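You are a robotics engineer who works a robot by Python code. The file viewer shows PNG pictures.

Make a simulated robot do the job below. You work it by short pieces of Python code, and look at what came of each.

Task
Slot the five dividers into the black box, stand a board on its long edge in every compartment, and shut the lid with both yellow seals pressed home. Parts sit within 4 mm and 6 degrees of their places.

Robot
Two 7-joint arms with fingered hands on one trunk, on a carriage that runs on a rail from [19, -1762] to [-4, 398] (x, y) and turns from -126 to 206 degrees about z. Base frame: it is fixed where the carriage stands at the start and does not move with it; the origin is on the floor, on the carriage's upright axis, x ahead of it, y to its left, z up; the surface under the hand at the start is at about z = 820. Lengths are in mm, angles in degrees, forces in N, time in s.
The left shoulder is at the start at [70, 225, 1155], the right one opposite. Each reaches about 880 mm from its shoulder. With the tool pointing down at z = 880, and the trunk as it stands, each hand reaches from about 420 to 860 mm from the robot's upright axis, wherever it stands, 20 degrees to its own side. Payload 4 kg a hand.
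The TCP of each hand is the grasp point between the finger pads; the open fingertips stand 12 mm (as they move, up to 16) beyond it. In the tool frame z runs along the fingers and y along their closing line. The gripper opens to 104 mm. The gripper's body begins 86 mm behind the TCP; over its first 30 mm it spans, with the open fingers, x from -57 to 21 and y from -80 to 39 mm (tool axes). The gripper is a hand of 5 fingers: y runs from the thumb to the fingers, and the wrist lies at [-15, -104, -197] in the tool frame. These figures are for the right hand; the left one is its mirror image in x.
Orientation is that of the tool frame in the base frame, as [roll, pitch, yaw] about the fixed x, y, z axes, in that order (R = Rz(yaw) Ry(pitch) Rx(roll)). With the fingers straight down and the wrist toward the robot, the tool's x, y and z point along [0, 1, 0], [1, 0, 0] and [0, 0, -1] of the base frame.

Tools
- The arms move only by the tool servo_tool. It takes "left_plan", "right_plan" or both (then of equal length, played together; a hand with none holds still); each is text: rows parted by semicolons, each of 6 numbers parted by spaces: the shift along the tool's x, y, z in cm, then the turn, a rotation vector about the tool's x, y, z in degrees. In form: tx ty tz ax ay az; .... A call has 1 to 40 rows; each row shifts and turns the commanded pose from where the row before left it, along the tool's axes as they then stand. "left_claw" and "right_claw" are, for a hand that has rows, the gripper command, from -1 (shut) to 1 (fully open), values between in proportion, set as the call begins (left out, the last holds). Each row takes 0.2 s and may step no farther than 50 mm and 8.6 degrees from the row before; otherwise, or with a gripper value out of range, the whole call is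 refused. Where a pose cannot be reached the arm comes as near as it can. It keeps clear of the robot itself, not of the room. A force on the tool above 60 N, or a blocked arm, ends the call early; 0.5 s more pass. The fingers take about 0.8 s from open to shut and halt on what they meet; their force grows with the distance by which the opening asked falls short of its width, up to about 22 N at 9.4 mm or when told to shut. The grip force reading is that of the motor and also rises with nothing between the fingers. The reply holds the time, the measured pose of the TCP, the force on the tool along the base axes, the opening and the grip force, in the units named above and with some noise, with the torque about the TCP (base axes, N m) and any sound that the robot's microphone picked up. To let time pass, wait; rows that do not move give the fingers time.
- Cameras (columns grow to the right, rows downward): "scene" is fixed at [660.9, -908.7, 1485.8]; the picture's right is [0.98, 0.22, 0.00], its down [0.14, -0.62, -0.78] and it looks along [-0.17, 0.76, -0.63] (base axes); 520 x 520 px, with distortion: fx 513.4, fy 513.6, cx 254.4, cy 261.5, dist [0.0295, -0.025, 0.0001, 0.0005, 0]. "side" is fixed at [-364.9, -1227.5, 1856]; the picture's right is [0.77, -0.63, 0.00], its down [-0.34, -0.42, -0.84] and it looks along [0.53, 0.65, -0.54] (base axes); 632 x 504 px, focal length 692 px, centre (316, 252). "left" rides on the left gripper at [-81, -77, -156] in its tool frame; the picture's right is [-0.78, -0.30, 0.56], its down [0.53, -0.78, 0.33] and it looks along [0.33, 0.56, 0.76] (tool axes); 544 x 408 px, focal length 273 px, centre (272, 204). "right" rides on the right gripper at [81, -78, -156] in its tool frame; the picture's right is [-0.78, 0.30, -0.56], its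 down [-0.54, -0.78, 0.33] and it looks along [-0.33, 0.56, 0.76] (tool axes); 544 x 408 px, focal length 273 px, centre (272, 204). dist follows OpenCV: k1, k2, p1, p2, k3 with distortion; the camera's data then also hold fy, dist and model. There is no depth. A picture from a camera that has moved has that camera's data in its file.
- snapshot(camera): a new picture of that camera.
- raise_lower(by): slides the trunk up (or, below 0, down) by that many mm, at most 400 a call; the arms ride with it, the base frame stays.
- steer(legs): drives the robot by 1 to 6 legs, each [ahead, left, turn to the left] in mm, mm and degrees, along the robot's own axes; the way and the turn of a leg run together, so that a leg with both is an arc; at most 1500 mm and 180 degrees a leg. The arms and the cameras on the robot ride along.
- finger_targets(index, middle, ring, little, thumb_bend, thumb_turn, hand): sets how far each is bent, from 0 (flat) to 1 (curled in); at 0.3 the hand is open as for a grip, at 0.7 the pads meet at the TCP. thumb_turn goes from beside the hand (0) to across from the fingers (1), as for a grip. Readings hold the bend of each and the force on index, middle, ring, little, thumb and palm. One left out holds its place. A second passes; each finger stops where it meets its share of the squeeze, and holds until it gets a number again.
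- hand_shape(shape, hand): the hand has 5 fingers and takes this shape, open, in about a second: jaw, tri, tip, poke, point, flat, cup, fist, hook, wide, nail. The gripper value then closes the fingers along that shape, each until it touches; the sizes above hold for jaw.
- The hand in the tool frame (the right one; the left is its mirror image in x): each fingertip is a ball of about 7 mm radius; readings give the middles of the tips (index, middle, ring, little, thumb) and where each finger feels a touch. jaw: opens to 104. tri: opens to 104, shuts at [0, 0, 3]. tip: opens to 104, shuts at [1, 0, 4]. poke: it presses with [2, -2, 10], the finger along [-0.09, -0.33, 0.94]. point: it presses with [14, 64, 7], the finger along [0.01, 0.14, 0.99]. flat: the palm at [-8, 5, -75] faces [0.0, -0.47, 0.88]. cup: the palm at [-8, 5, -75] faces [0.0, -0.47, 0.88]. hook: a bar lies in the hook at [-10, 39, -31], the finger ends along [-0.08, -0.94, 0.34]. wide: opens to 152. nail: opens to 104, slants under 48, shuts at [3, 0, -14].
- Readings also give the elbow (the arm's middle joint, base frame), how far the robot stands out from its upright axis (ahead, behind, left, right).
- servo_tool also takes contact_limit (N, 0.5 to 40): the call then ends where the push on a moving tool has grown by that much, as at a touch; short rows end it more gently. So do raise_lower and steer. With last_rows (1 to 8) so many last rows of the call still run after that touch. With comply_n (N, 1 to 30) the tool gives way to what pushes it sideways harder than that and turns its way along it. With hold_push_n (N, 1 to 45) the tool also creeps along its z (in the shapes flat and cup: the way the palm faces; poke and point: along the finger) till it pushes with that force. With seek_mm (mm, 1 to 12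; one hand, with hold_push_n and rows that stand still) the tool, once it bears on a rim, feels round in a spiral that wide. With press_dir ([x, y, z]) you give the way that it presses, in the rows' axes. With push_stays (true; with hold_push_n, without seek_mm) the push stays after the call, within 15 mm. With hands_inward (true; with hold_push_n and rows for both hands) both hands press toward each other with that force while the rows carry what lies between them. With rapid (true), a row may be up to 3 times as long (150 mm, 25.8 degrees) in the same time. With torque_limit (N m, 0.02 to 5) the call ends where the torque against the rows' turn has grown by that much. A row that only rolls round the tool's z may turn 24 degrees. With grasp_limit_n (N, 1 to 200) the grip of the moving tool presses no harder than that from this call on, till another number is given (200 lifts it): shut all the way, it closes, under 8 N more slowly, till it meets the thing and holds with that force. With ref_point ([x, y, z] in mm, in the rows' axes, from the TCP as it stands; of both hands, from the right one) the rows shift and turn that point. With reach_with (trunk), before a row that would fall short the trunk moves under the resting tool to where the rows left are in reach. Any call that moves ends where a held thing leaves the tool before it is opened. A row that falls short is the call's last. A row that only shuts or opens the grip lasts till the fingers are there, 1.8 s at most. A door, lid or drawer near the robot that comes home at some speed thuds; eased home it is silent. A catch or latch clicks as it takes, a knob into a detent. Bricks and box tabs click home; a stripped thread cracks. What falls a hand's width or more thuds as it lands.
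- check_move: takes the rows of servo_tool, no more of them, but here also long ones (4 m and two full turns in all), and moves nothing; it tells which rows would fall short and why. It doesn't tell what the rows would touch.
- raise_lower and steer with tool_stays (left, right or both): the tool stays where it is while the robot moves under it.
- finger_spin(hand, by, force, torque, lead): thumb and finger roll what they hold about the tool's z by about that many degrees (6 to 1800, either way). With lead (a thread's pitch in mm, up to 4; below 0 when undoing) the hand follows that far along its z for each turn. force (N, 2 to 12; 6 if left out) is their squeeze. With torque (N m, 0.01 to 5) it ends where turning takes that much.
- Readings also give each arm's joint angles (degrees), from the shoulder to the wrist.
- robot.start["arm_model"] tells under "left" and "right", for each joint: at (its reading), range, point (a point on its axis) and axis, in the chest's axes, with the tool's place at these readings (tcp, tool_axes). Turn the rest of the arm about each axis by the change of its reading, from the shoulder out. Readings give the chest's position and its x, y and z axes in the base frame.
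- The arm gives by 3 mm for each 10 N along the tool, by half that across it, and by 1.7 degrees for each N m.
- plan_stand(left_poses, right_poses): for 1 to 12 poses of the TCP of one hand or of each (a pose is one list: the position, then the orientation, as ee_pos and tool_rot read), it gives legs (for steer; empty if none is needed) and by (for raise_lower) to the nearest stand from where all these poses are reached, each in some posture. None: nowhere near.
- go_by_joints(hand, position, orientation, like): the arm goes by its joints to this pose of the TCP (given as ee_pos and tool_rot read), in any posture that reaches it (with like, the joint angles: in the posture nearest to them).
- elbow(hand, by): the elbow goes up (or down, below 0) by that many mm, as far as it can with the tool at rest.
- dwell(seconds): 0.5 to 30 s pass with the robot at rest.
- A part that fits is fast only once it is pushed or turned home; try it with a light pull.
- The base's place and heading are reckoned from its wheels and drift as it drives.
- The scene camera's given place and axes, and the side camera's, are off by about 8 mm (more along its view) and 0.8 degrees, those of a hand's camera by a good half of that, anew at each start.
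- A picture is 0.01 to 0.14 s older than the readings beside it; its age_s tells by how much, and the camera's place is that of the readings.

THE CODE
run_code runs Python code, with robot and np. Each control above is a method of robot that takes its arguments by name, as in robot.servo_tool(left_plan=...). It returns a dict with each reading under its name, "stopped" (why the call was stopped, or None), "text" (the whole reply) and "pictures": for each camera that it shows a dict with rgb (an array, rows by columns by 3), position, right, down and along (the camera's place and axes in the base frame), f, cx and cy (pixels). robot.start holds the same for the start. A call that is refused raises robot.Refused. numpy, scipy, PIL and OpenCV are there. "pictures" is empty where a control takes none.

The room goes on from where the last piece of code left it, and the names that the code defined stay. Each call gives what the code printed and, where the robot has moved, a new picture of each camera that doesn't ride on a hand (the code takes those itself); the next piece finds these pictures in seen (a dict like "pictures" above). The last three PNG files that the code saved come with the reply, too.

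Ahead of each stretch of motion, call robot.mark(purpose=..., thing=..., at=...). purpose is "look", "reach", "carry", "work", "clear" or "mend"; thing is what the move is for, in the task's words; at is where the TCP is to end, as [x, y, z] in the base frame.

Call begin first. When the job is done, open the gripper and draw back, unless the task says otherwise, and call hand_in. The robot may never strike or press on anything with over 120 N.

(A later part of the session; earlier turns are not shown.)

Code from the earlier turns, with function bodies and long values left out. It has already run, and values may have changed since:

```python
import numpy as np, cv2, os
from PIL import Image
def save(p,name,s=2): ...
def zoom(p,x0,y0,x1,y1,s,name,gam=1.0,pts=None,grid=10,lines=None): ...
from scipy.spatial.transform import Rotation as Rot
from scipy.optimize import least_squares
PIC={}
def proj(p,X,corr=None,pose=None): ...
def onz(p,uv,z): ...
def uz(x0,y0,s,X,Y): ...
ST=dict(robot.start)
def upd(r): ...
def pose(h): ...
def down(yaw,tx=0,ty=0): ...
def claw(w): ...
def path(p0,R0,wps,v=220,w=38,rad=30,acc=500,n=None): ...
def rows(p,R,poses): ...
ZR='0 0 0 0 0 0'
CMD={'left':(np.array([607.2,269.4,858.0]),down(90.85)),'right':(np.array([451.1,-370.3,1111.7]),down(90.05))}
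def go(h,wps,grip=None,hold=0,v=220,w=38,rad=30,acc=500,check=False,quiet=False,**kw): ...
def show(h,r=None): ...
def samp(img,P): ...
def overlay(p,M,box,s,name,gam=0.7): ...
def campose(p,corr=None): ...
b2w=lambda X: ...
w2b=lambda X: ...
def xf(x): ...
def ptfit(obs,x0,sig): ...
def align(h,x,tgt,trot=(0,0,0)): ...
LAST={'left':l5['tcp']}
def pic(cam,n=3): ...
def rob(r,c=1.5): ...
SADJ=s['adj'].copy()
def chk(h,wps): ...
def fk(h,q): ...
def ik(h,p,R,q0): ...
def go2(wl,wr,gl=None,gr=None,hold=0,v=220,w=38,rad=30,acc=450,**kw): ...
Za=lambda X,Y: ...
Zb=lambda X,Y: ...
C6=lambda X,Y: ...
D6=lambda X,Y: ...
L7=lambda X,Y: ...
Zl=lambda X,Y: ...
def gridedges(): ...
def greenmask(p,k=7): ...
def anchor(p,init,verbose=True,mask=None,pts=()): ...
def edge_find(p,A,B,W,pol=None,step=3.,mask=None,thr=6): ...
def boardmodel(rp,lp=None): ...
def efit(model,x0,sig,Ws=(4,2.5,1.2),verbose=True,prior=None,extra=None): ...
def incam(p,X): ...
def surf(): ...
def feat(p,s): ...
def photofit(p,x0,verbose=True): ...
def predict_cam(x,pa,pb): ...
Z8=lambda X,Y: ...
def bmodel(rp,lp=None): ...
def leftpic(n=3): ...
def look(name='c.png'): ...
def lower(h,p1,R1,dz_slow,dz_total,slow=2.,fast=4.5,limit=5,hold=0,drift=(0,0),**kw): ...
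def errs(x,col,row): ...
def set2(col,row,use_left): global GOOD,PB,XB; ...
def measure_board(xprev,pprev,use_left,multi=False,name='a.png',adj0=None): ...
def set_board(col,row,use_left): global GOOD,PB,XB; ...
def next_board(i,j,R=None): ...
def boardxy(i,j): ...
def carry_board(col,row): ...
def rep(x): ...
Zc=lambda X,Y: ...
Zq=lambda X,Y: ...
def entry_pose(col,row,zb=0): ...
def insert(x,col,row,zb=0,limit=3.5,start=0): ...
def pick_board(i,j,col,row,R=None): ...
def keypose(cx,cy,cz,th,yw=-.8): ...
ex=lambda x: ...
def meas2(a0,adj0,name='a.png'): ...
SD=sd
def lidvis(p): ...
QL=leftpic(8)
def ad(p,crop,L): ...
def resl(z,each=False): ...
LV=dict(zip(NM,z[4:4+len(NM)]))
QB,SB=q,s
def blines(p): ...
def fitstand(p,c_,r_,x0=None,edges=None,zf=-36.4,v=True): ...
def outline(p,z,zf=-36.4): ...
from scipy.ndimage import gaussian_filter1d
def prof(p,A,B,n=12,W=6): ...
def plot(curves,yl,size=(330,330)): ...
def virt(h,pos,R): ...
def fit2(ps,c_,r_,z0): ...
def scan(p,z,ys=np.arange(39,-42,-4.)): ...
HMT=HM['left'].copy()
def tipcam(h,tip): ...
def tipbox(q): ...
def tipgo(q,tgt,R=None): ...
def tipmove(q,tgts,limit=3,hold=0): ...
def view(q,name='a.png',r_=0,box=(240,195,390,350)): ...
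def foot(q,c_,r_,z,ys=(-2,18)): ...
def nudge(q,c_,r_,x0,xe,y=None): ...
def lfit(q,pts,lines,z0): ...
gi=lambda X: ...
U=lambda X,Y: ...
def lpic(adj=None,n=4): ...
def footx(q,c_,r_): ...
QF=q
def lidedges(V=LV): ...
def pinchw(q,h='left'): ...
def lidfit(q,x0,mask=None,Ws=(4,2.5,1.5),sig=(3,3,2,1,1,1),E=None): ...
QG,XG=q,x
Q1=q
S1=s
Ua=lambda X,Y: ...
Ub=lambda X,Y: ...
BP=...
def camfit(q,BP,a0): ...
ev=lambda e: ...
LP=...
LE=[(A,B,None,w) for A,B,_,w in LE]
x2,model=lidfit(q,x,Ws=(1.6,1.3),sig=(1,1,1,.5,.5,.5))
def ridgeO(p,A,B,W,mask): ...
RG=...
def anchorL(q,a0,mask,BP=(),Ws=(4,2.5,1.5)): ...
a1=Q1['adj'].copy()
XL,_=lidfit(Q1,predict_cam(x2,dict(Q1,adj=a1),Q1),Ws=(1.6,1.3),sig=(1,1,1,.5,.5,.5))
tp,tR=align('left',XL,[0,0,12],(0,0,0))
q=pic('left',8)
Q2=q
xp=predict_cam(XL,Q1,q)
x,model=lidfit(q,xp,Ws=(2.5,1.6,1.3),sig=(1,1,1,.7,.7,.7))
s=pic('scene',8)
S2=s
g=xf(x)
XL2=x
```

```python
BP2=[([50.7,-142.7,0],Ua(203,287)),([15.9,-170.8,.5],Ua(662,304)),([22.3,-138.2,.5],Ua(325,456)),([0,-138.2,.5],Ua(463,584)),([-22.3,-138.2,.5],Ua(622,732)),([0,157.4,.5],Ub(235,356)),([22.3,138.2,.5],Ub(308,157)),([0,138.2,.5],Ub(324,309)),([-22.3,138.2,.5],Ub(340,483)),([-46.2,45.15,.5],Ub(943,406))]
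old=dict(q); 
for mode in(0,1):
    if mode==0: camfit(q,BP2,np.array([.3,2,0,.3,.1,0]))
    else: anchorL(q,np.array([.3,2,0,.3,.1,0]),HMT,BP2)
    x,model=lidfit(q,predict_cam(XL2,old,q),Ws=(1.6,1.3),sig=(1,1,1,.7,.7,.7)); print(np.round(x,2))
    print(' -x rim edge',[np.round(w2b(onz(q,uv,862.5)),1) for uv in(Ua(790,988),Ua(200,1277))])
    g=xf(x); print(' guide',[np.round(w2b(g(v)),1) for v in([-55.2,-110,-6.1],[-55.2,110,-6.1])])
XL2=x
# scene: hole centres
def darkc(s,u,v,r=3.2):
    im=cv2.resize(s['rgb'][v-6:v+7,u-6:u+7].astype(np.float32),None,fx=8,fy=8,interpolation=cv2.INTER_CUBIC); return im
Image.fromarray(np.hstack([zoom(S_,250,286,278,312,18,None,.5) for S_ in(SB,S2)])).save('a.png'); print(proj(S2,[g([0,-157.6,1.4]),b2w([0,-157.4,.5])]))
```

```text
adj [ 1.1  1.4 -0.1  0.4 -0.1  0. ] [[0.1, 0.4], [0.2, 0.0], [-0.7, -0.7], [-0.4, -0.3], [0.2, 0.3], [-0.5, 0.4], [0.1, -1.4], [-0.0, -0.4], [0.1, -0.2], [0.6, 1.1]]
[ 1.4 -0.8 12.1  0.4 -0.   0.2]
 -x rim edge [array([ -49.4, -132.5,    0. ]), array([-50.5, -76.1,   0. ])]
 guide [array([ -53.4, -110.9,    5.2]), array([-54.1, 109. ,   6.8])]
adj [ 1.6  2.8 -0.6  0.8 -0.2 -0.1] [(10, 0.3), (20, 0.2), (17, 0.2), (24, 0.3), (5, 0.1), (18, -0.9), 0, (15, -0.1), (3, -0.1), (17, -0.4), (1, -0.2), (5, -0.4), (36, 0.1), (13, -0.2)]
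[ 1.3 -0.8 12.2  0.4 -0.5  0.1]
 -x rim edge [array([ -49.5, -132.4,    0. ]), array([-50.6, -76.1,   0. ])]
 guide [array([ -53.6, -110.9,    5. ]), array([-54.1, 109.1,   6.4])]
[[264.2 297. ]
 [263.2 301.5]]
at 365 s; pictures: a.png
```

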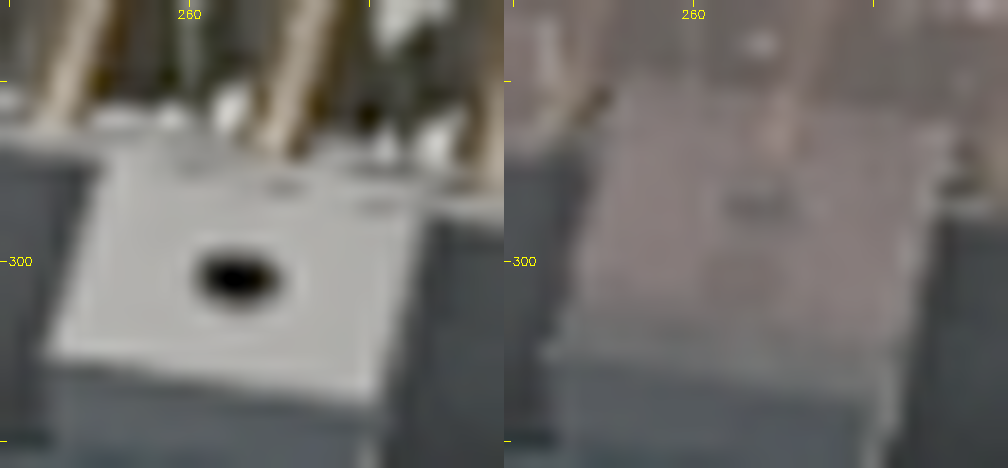

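```python
XL2=np.array([1.5,-1.1,12,.45,-.3,.15]); LAST['left']=Q2['tcp']
ps=[align('left',XL2,[dx,.15,z],(0,0,0)) for dx,z in[(-.5,10.5),(-.4,8.5),(-.3,6.5),(-.2,4.5),(-.1,2.5),(0,.8),(0,-.8),(0,-2)]]
r=upd(robot.servo_tool(left_plan='; '.join(rows(*CMD['left'],ps)),contact_limit=5))
CMD['left']=ps[-1] if r['stopped'] is None else pose('left'); show('left',r)
q=pic('left',8); Q3=q; anchorL(q,Q2['adj'],HMT); xp=predict_cam(XL2,Q2,q); x,model=lidfit(q,xp,Ws=(3.5,2,1.3),sig=(1.5,1.5,1.5,1,1,1)); print(np.round(xp,1),np.round(x,2),[(len(r),round(float(np.median(r)),1)) if len(r) else 0 for r in efit.res])
zoom(q,140,60,544,408,3,'a.png',.9)
s=pic('scene',8); s['adj']=SADJ; zoom(s,220,200,330,320,8,'b.png',.7);
```

```text
left t 367.2 pos [541.9, -94.9, 896.2] rot [178.4, 1.4, 90.1] F [0.6, 0.7, -1.8] T [0.01, 0.03, 0.06] w 8.2 ff [7.3, 5.9, 0.0, 0.0, 12.9, 0.0] stop stopped in row 8 (left hand): the force on the tool changed by as much as was asked; the commanded pose now lies on the row's line, as far along as the tool got
   > stopped in row 8 (left hand): the force on the tool changed by as much as was asked; the commanded pose now lies on the row's line, as far along as the tool got
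adj [ 2.3  4.1 -1.1  1.2 -0.3 -0.3] [(8, 0.2), (20, -0.2), (15, 0.1), (28, 0.2), (3, 0.2), (19, 0.3), 0, (14, -0.1), (3, -0.3), (18, -0.2), (2, -0.5), (4, -0.3), (37, 0.2), (10, -0.2)]
[-0.7  1.1  1.2 -0.2 -0.3  0.2] [-0.2  2.9  1.  -0.7 -0.7 -0.3] [(58, 0.2), (89, 0.2), (7, 1.7), (11, -0.3), (7, -0.1), (11, -0.0), (6, -0.1), (4, 0.3), (9, -0.1)]
at 367 s; pictures: scene, side, a.png, b.png
```

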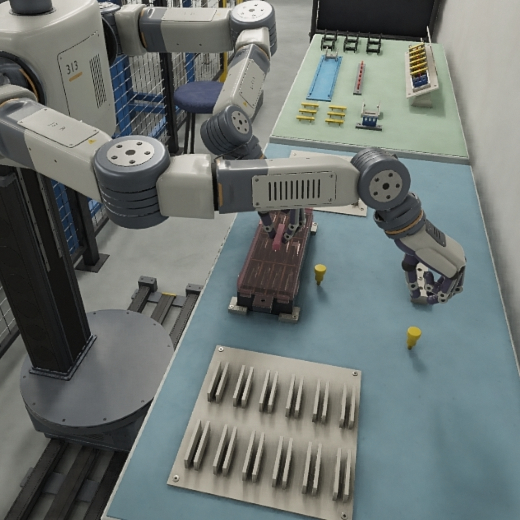

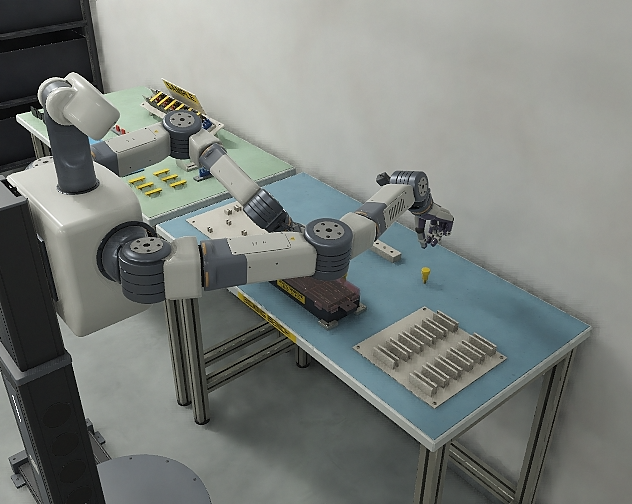

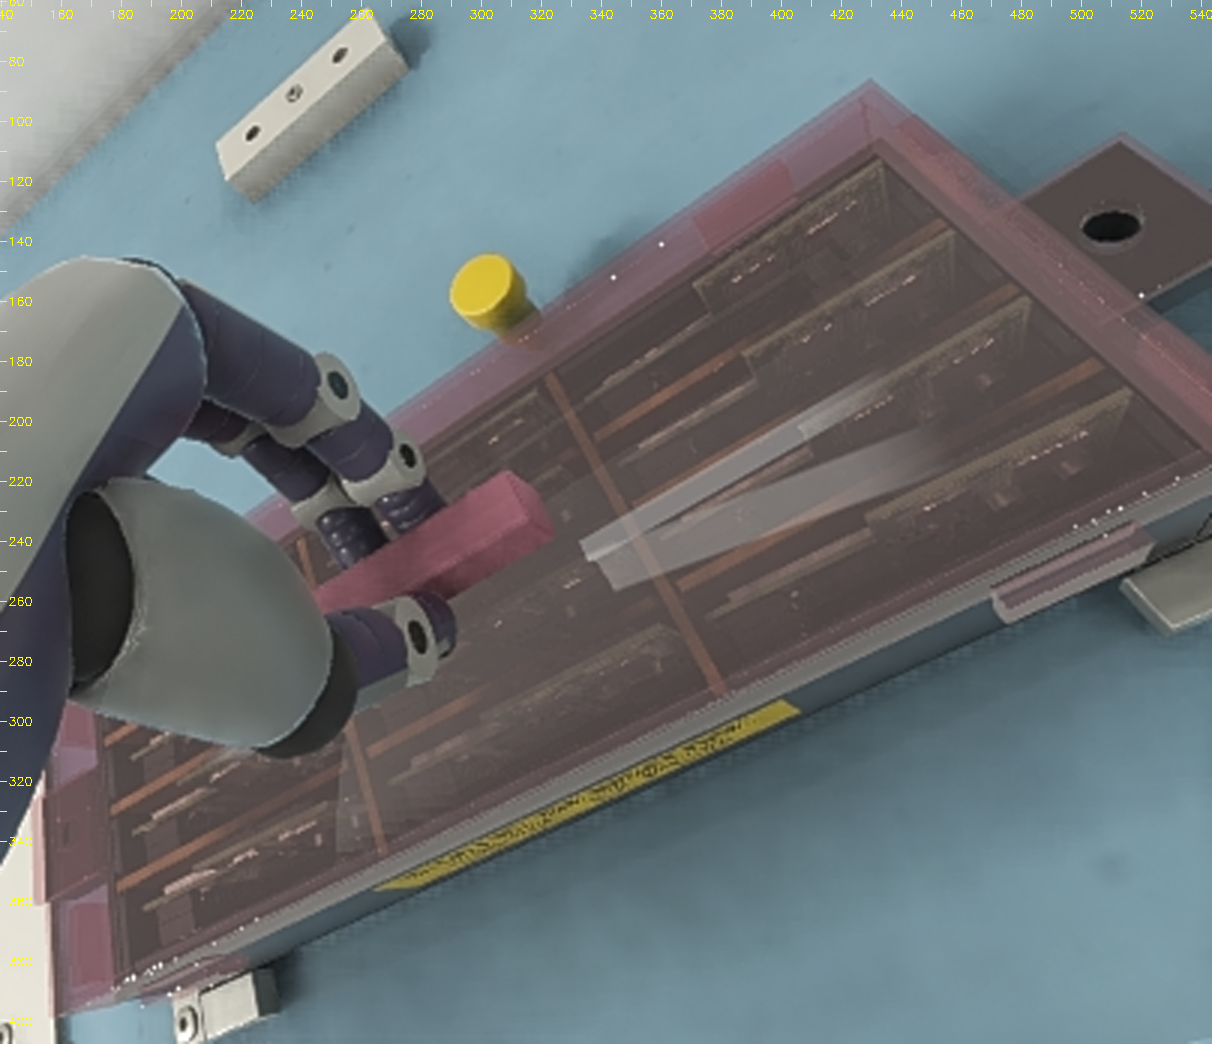

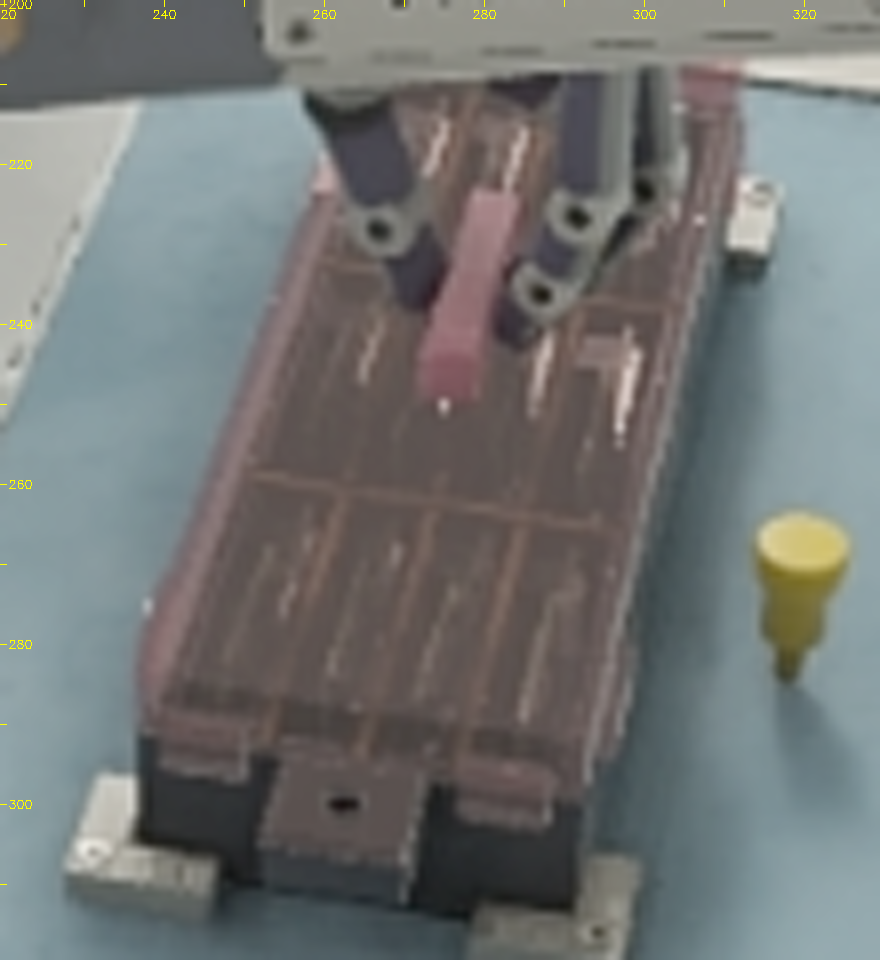

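```python
robot.mark(purpose='work',thing='lid',at=list(CMD['left'][0]-[0,0,2]))
r=upd(robot.servo_tool(left_plan='; '.join([ZR]*5),hold_push_n=10)); CMD['left']=pose('left'); show('left',r)
q=pic('left',8); Q4=q; anchorL(q,Q2['adj'],HMT); xp=predict_cam(np.array([0,.5,1,0,0,0.]),Q3,q); x,model=lidfit(q,np.array([0,0,.3,0,0,0.]),Ws=(3.5,2,1.3),sig=(1.5,1.5,1.5,1,1,1)); print(np.round(x,2),[(len(r),round(float(np.median(r)),1)) if len(r) else 0 for r in efit.res])
Image.fromarray(np.hstack([zoom(q,470,90,544,180,8,None,.8),zoom(q,135,300,215,390,8,None,.6)])).save('a.png')
s=pic('scene',8); s['adj']=SADJ; zoom(s,225,270,305,320,12,'b.png',.6);
```

```text
left t 368.3 pos [541.5, -95.0, 895.8] rot [178.4, 1.5, 90.1] F [1.6, 1.0, 7.7] T [0.0, 0.08, 0.06] w 8.4 ff [7.9, 6.7, 0.0, 0.0, 18.4, 0.0] stop None
adj [ 0.5  4.4 -1.   1.1 -0.4 -0.3] [(9, 0.3), (20, -0.2), (15, 0.1), (27, 0.2), (3, 0.2), (19, 0.0), 0, (14, -0.1), (3, -0.3), (18, -0.2), (2, -0.2), (4, -0.3), (37, 0.2), (11, -0.2)]
[-0.4 -2.3  2.   0.2 -1.2  0. ] [(62, -0.1), (91, 0.0), (14, 0.3), (2, -0.1), (6, -0.0), 0, (5, -0.3), (5, 0.2), (9, -0.1)]
at 368 s; pictures: scene, side, a.png, b.png
```

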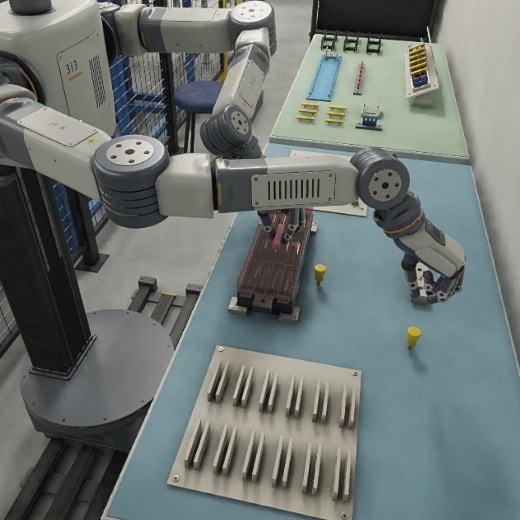

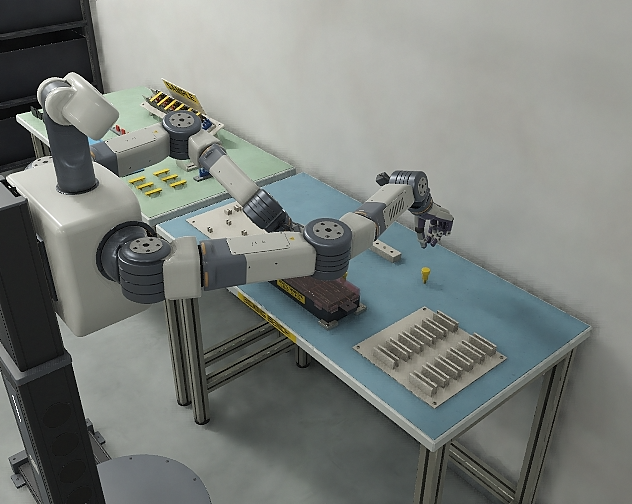

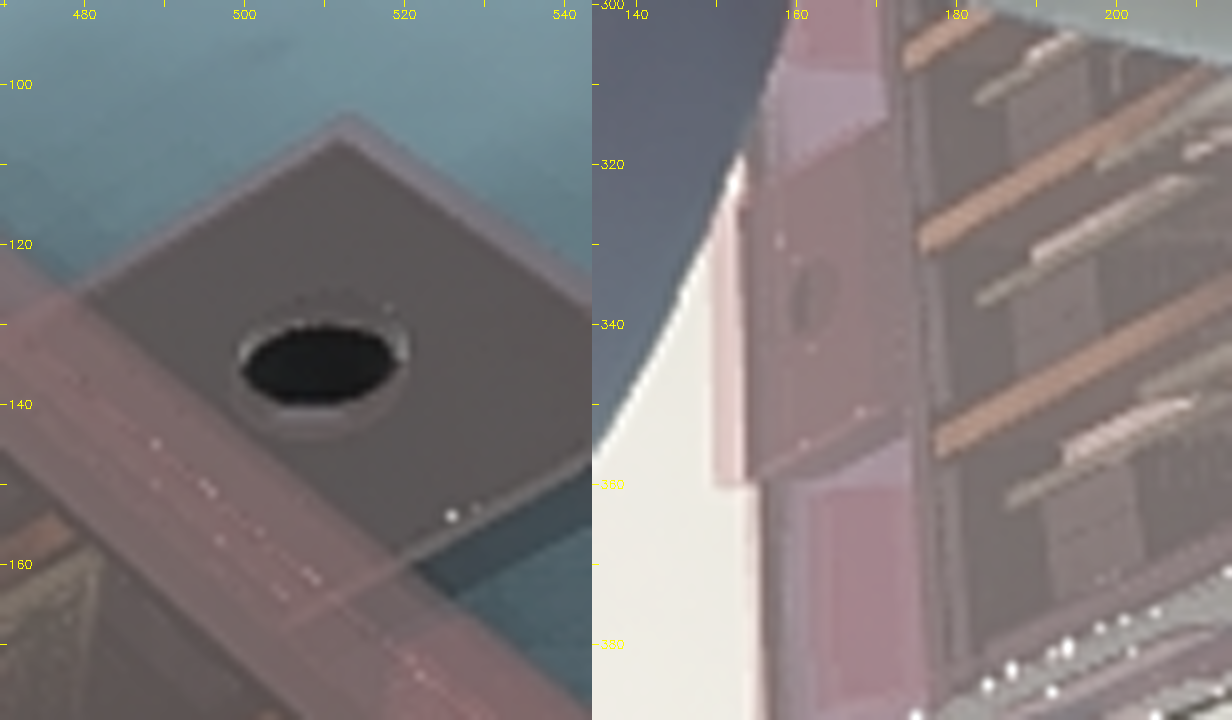

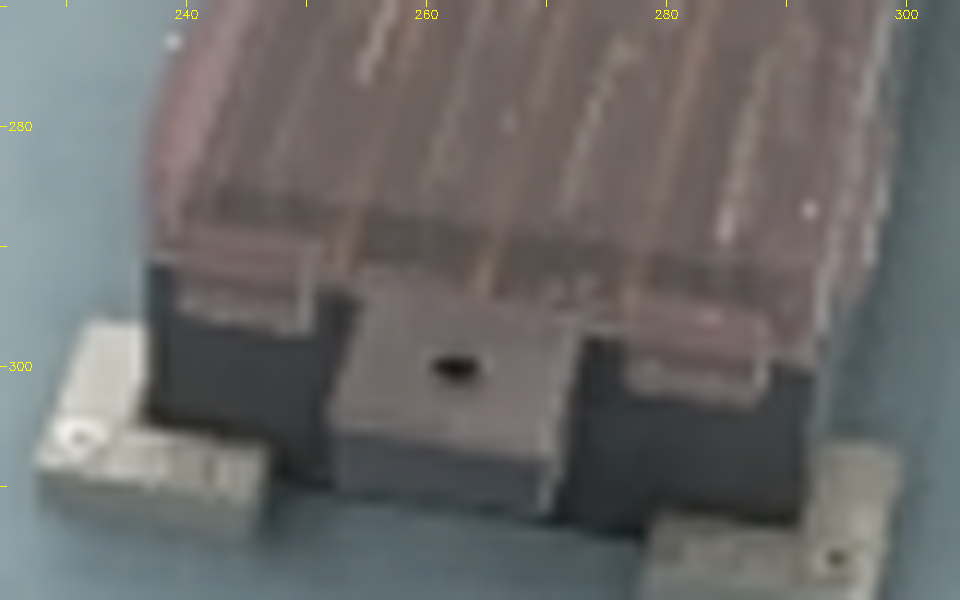

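```python
def ycontour(p,uv,rad=40,thr=None,mask=None):
    u,v=int(uv[0]),int(uv[1]); H,W=p['rgb'].shape[:2]; x0,y0,x1,y1=max(u-rad,0),max(v-rad,0),min(u+rad,W),min(v+rad,H); S=6
    im=cv2.resize(p['rgb'][y0:y1,x0:x1].astype(np.float32),None,fx=S,fy=S,interpolation=cv2.INTER_CUBIC)
    y=(np.minimum(im[...,0],im[...,1]*1.15)-im[...,2])/(im[...,0]+im[...,2]+25); m=(y>(.17 if thr is None else thr)).astype(np.uint8)
    cs,_=cv2.findContours(m,cv2.RETR_EXTERNAL,cv2.CHAIN_APPROX_NONE); c=max(cs,key=cv2.contourArea)[::4,0].astype(float); c=(c+.5)/S-.5+[x0,y0]
    ok=(c[:,0]>x0+1)&(c[:,0]<x1-2)&(c[:,1]>y0+1)&(c[:,1]<y1-2); c=c[ok]
    if mask is not None: c=c[~mask[c[:,1].round().astype(int),c[:,0].round().astype(int)]]
    return c
TH_=np.linspace(0,2*np.pi,40,endpoint=False); CIR=np.c_[np.cos(TH_),np.sin(TH_),0*TH_]
def segs(G): R1,zt,zh,R2,zb,R3,z3,R4=G; return [(zt,R1,zh,R1),(zh,R2,zb,R2),(zb,R3,z3,R3),(z3,R3,0,R4)]
def hulls(p,G,o,R,ps=None):
    ps=campose(p) if ps is None else ps
    return [cv2.convexHull(proj(p,o+R.apply(np.r_[CIR*r0+[0,0,z0],CIR*r1+[0,0,z1]]),pose=ps).astype(np.float32))[:,0].astype(float) for z0,r0,z1,r1 in segs(G)]
def sdist(Hs,c):
    D=[]
    for h in Hs:
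        e=np.roll(h,-1,0)-h; n=np.c_[e[:,1],-e[:,0]]/(np.linalg.norm(e,axis=1)[:,None]+1e-9)
        if ((h-h.mean(0))*n).sum()<0: n=-n
        D.append(((c[:,None]-h[None])*n[None]).sum(2).max(1))
    return np.min(D,0)
I3=Rot.identity(); SV=[(QF,0),(PIC['right165'],0),(PIC['left37'],0),(PIC['right172'],0),(SB,0),(QL,0),(SB,1),(PIC['right172'],1),(PIC['left24'],1),(QL,1),(SD,1)]
P0=np.array([[629.3,-135.9],[801.5,-262.8]])
CS=[ycontour(p,proj(p,np.r_[P0[k],843])[0],(16 if p['cam']=='side' else 24) if p['cam'] in('scene','side') else 38) for p,k in SV]
def ress(z,each=False):
    G=z[:8]; r=[]
    for i,((p,k),c) in enumerate(zip(SV,CS)):
        r.append(sdist(hulls(p,G,np.r_[z[8+2*k:10+2*k],z[12]],I3),c-z[13+2*i:15+2*i])-z[-1])
    if each: return r
    return np.r_[np.concatenate([rob(e/.3,1.5)*np.sqrt(40/len(e)) for e in r]),z[13:-1]/.7,(z[12]-821)/1.5,z[-1]/.15]
z0=np.r_[11,42,32,8,14,3.5,3,2.5,P0.ravel(),820.5,np.zeros(2*len(SV)),0]
so=least_squares(ress,z0,jac=lambda z:np.array([(ress(z+d)-ress(z-d))/.1 for d in np.eye(len(z))*.05]).T,max_nfev=15); z=so.x; SG_=z[:8].copy(); SEAL=z[8:12].reshape(2,2).copy(); ZT=z[12]
print(np.round(z[:13],2),z[-1]); print(np.round(z[13:-1].reshape(-1,2),1).tolist(),[round(float(np.median(np.abs(e))),2) for e in ress(z,True)])
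def sealview(p,o,R,c=None,rad=34,s=6,sh=(0,0),G=None):
    u,v=proj(p,o+R.apply([0,0,22]))[0].astype(int); H,W=p['rgb'].shape[:2]; u=int(np.clip(u,rad,W-rad)); v=int(np.clip(v,rad,H-rad)); L=[]
    for h in hulls(p,SG_ if G is None else G,o,R): h=h+sh; L+=[(h[i],h[(i+1)%len(h)]) for i in range(len(h))]
    return zoom(p,u-rad,v-rad,u+rad,v+rad,s,None,.7,lines=L)
Image.fromarray(np.vstack([np.hstack([sealview(SV[i][0],np.r_[SEAL[SV[i][1]],ZT],I3,sh=z[13+2*i:15+2*i]) for i in row]) for row in[(0,1,2),(6,7,8)]])).save('a.png')
```

```text
[  10.6   40.6   32.     7.1   13.     4.3    8.4   -2.5  628.4 -137.2  799.9 -264.4  823. ] -0.10618396616090021
[[-0.3, 0.0], [0.3, 0.7], [-0.7, -0.6], [0.2, 0.4], [-0.3, -0.1], [-0.0, 0.2], [0.3, 0.2], [0.7, 0.3], [-0.3, 0.5], [-0.3, 0.2], [0.3, -0.2]] [0.22, 0.13, 0.23, 0.13, 0.21, 0.16, 0.09, 0.12, 0.16, 0.11, 0.15]
at 368 s; pictures: a.png
```

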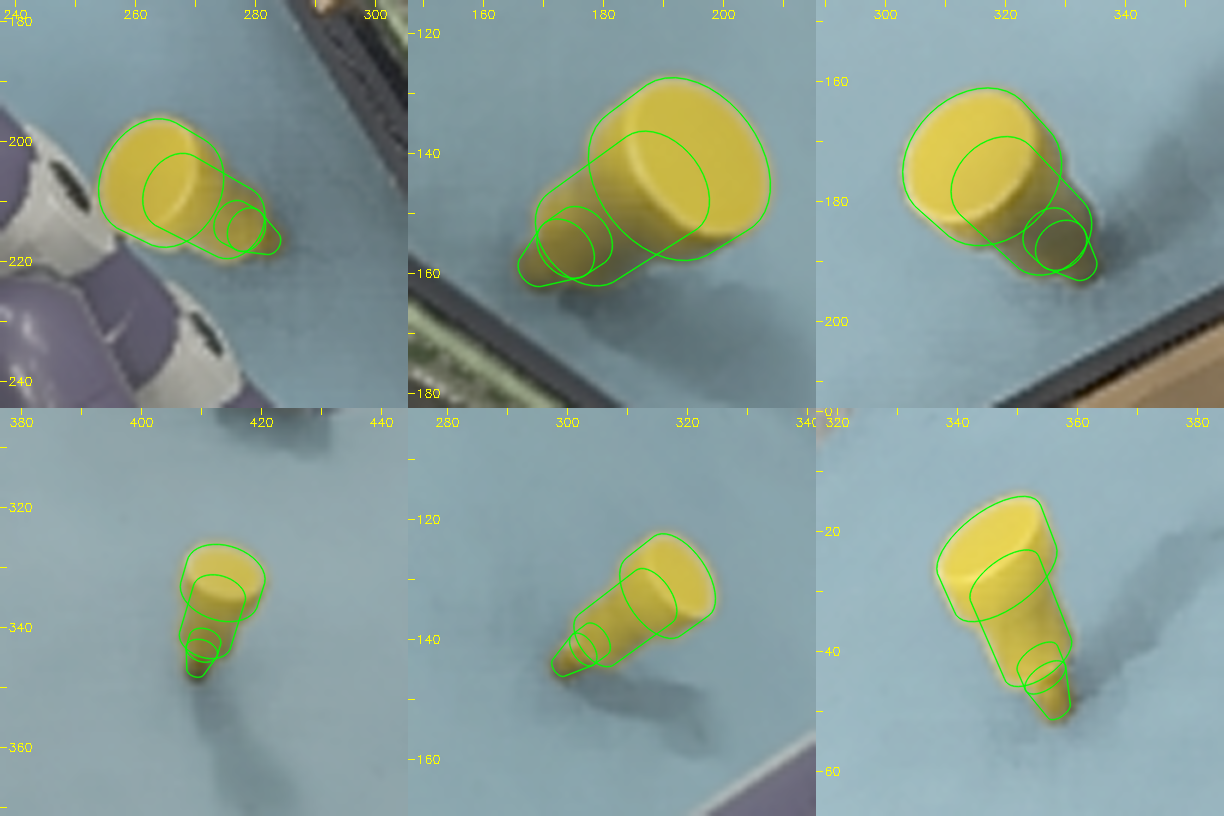

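```python
c0,R0=CMD['left']; robot.mark(purpose='clear',thing='lid',at=list(c0+[0,0,35]))
r=upd(robot.servo_tool(left_plan=ZR,left_claw=claw(31))); show('left',r)
robot.mark(purpose='reach',thing='yellow seal',at=[SEAL[0][0],SEAL[0][1],862.5])
RS1=down(8)
go('left',[(c0+[0,0,38],None),([628,-136,928],down(12)),([628,-136,892],RS1)],v=200,w=40,acc=400,rad=20,hold=1)
print(ST['left_fingertips'])
q=pic('left',8); q['adj']=np.array([-.5,-3.5,1.5,-.1,0,.25]); save(q,'a.png'); QS=q
s=pic('scene',6); s['adj']=SADJ; zoom(s,225,190,345,320,7,'b.png',.7);
```

```text
left t 370.7 pos [541.6, -94.9, 896.2] rot [178.4, 1.4, 90.1] F [0.6, -0.1, 0.5] T [0.03, 0.04, -0.01] w 31.3 ff [0.0, 0.1, 0.1, 0.0, 0.4, 0.1] stop None
left t 374.4 pos [627.7, -134.9, 885.1] rot [-179.8, -0.1, 7.9] F [-0.2, -0.1, -0.3] T [-0.04, 0.02, -0.01] w 31.2 ff [0.0, 0.0, 0.0, 0.1, 0.0, 0.0] stop None
[[-8.8, 23.0, 3.5], [7.5, 22.4, 3.4], [25.2, -6.5, -54.7], [36.8, -8.4, -62.0], [0.4, -22.1, 2.8]]
at 374 s; pictures: scene, side, a.png, b.png
```

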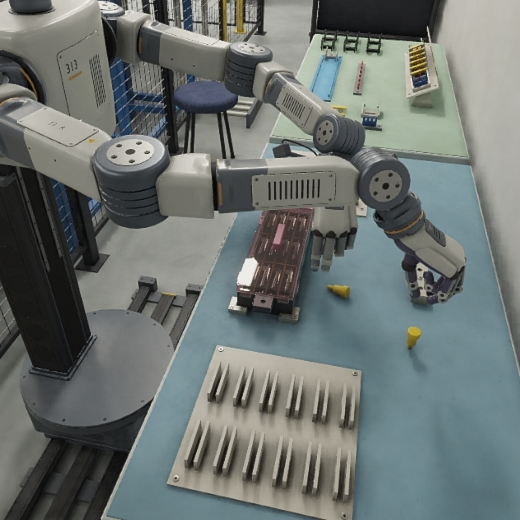

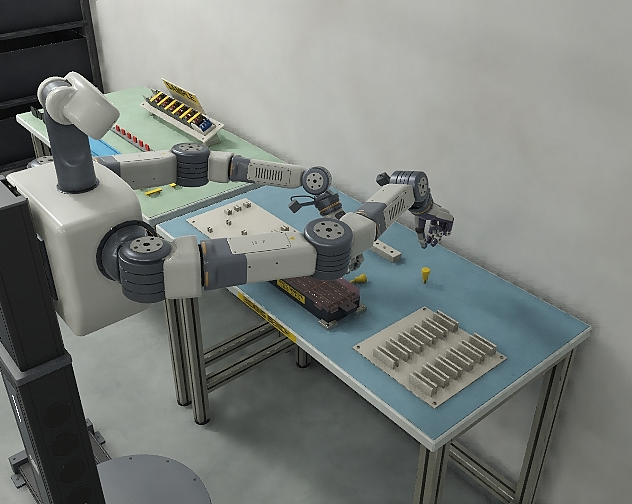

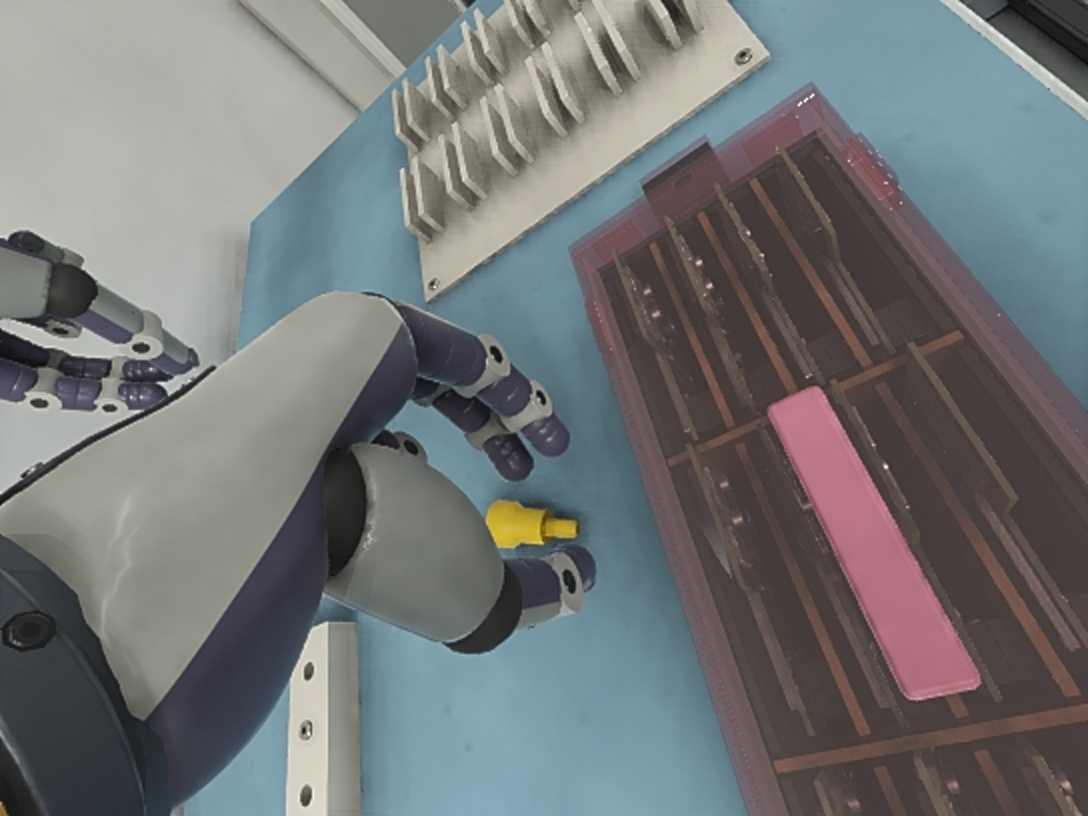

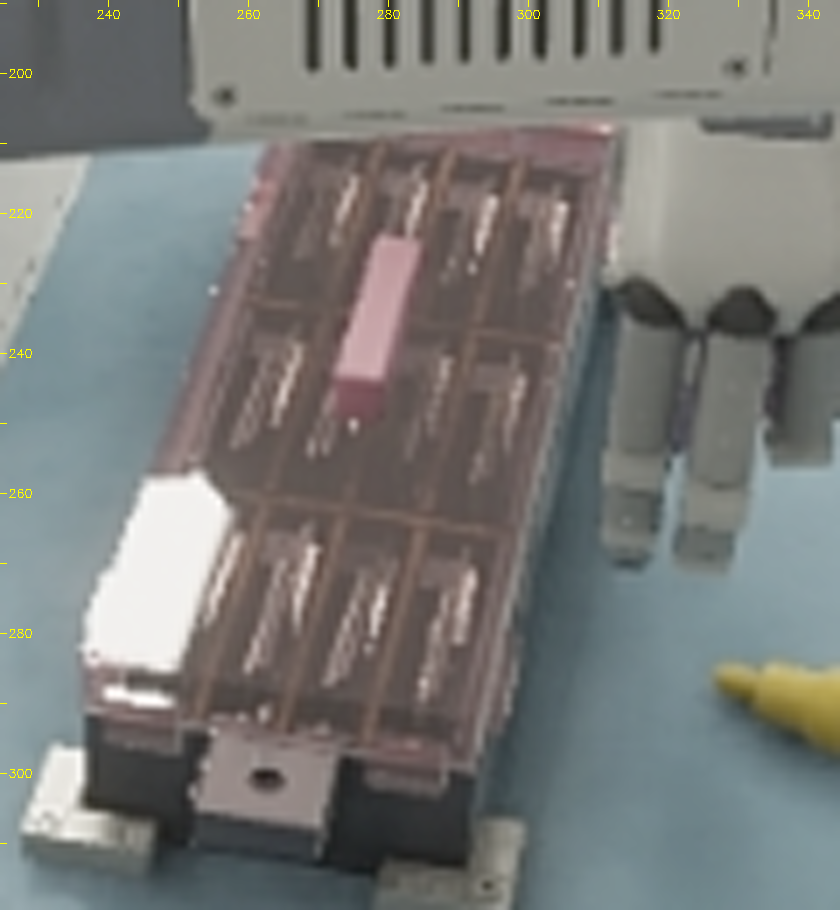

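```python
print(ST['chest position'],ST['trunk travel left (down, up)'],ST['robot x, y, heading'],robot.start['chest position'],ST['left_joint angles'],ST['right_joint angles'])
q=pic('left',8); s=pic('scene',8); s['adj']=SADJ; sd=pic('side',8); sd['adj']=SD.get('adj',np.zeros(6))
anchorL(q,np.array([-.5,-3.5,1.5,-.1,0,.25]),HMT)
print(np.abs(q['rgb'].astype(int)-QS['rgb'])[245:280,240:295].max())
Image.fromarray(np.hstack([zoom(q,235,235,305,295,9,None,.8),zoom(s,320,275,355,305,18,None,.8)])).save('a.png')
Image.fromarray(np.hstack([zoom(sd,340,255,380,295,14,None,.8),zoom(s,395,318,435,358,14,None,.8)])).save('b.png')
QS,SS,SDS=q,s,sd
```

```text
[-1.1, 0.5, 1154.1] [-647.0, 293.0] [0.0, -0.3, 0.1] [-0.2, 0.5, 1155.1] [81.9, -0.8, -87.9, 48.8, 105.2, -56.1, -40.1] [86.5, 25.7, -82.9, 43.9, -109.3, 56.6, -159.0]
adj [ 0.3 -3.4  1.3 -0.1 -0.   0.1] [(14, 0.1), (18, 0.1), (57, -0.1), 0, (14, 0.0), (17, -0.1), (2, 0.2), (12, 0.3), (13, -0.1), (16, -0.2), (47, -0.0), (8, -0.2), (9, 2.0), (38, -0.8)]
5
at 374 s; pictures: a.png, b.png
```

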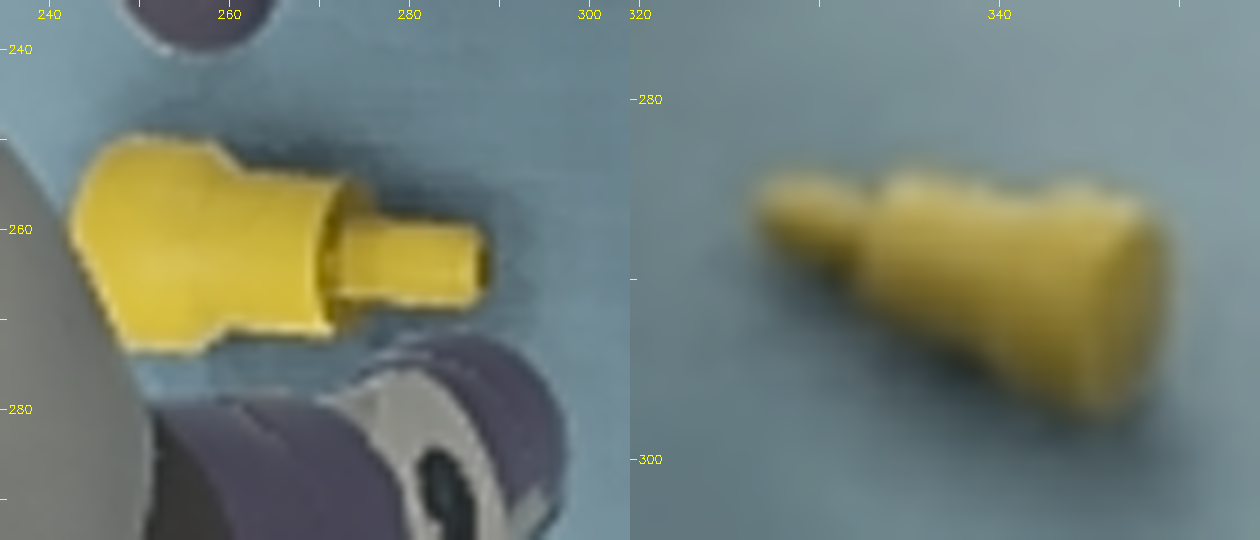

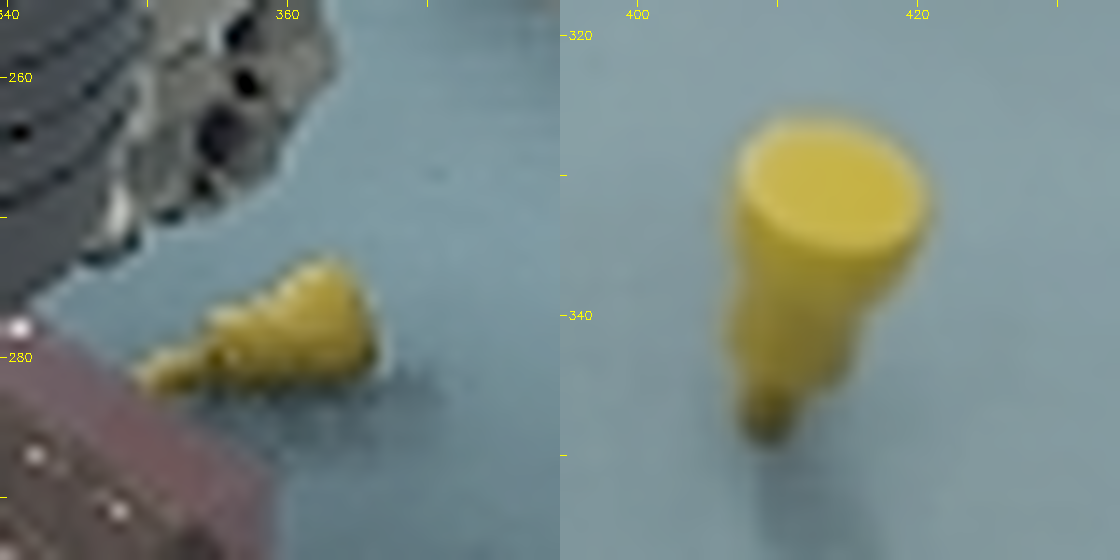

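```python
import inspect
print(SG_)
print(pose('left'),pose('right'))
```

```text
[10.6 40.6 32.   7.1 13.   4.3  8.4 -2.5]
(array([ 627.7, -134.9,  885.1]), Rotation.from_matrix(array([[ 1. ,  0.1,  0. ],
                            [ 0.1, -1. ,  0. ],
                            [ 0. , -0. , -1. ]]))) (array([ 799.9, -261.8,  945. ]), Rotation.from_matrix(array([[-0.,  1.,  0.],
                            [ 1.,  0., -0.],
                            [-0.,  0., -1.]])))
at 374 s; pictures: none, as the robot has not moved
```

```python
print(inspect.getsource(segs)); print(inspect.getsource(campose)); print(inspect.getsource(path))
q=pic('left',4); s=pic('scene',4); s['adj']=SADJ; sd=pic('side',4); qr=pic('right',4)
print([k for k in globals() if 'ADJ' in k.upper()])
print(QS.get('adj'), SDS.get('adj'))
Image.fromarray(np.vstack([np.hstack([q['rgb'],qr['rgb']])])).resize((1632,612)).save('a.png')
Image.fromarray(s['rgb']).resize((1040,1040)).save('b.png')
a=zoom(q,215,215,315,315,5,None,.8); b=zoom(s,313,264,363,314,10,None,.8); c=zoom(sd,333,252,383,302,10,None,.8)
Image.fromarray(np.hstack([a,b,c])).save('c.png')
```

```text
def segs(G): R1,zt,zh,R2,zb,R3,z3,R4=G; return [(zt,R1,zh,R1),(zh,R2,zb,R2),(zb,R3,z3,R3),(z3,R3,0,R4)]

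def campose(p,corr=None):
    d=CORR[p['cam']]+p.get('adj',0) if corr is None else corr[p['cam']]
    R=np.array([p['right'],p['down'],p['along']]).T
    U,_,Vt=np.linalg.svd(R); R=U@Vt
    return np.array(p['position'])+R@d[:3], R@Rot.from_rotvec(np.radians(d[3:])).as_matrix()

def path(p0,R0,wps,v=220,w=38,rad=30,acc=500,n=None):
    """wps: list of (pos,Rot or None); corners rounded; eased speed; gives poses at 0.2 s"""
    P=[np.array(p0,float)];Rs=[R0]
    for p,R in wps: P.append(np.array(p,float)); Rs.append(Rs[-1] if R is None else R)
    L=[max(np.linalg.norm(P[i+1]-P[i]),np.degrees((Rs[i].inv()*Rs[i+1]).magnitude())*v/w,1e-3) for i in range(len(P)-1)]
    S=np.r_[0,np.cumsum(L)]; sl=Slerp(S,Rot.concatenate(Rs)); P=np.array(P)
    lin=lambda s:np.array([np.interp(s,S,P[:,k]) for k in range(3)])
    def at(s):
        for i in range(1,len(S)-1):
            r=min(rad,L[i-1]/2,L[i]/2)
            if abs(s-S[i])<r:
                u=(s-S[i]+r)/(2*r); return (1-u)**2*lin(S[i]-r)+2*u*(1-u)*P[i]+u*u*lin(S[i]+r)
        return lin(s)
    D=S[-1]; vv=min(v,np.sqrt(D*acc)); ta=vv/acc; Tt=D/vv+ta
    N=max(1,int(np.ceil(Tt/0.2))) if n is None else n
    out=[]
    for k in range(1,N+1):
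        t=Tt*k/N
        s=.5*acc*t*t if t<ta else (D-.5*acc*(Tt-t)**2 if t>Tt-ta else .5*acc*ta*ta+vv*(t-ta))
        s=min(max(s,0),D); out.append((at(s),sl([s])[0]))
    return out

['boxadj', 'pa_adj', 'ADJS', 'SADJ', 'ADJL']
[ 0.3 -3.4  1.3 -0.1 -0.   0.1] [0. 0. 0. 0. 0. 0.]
at 374 s; pictures: a.png, b.png, c.png
```

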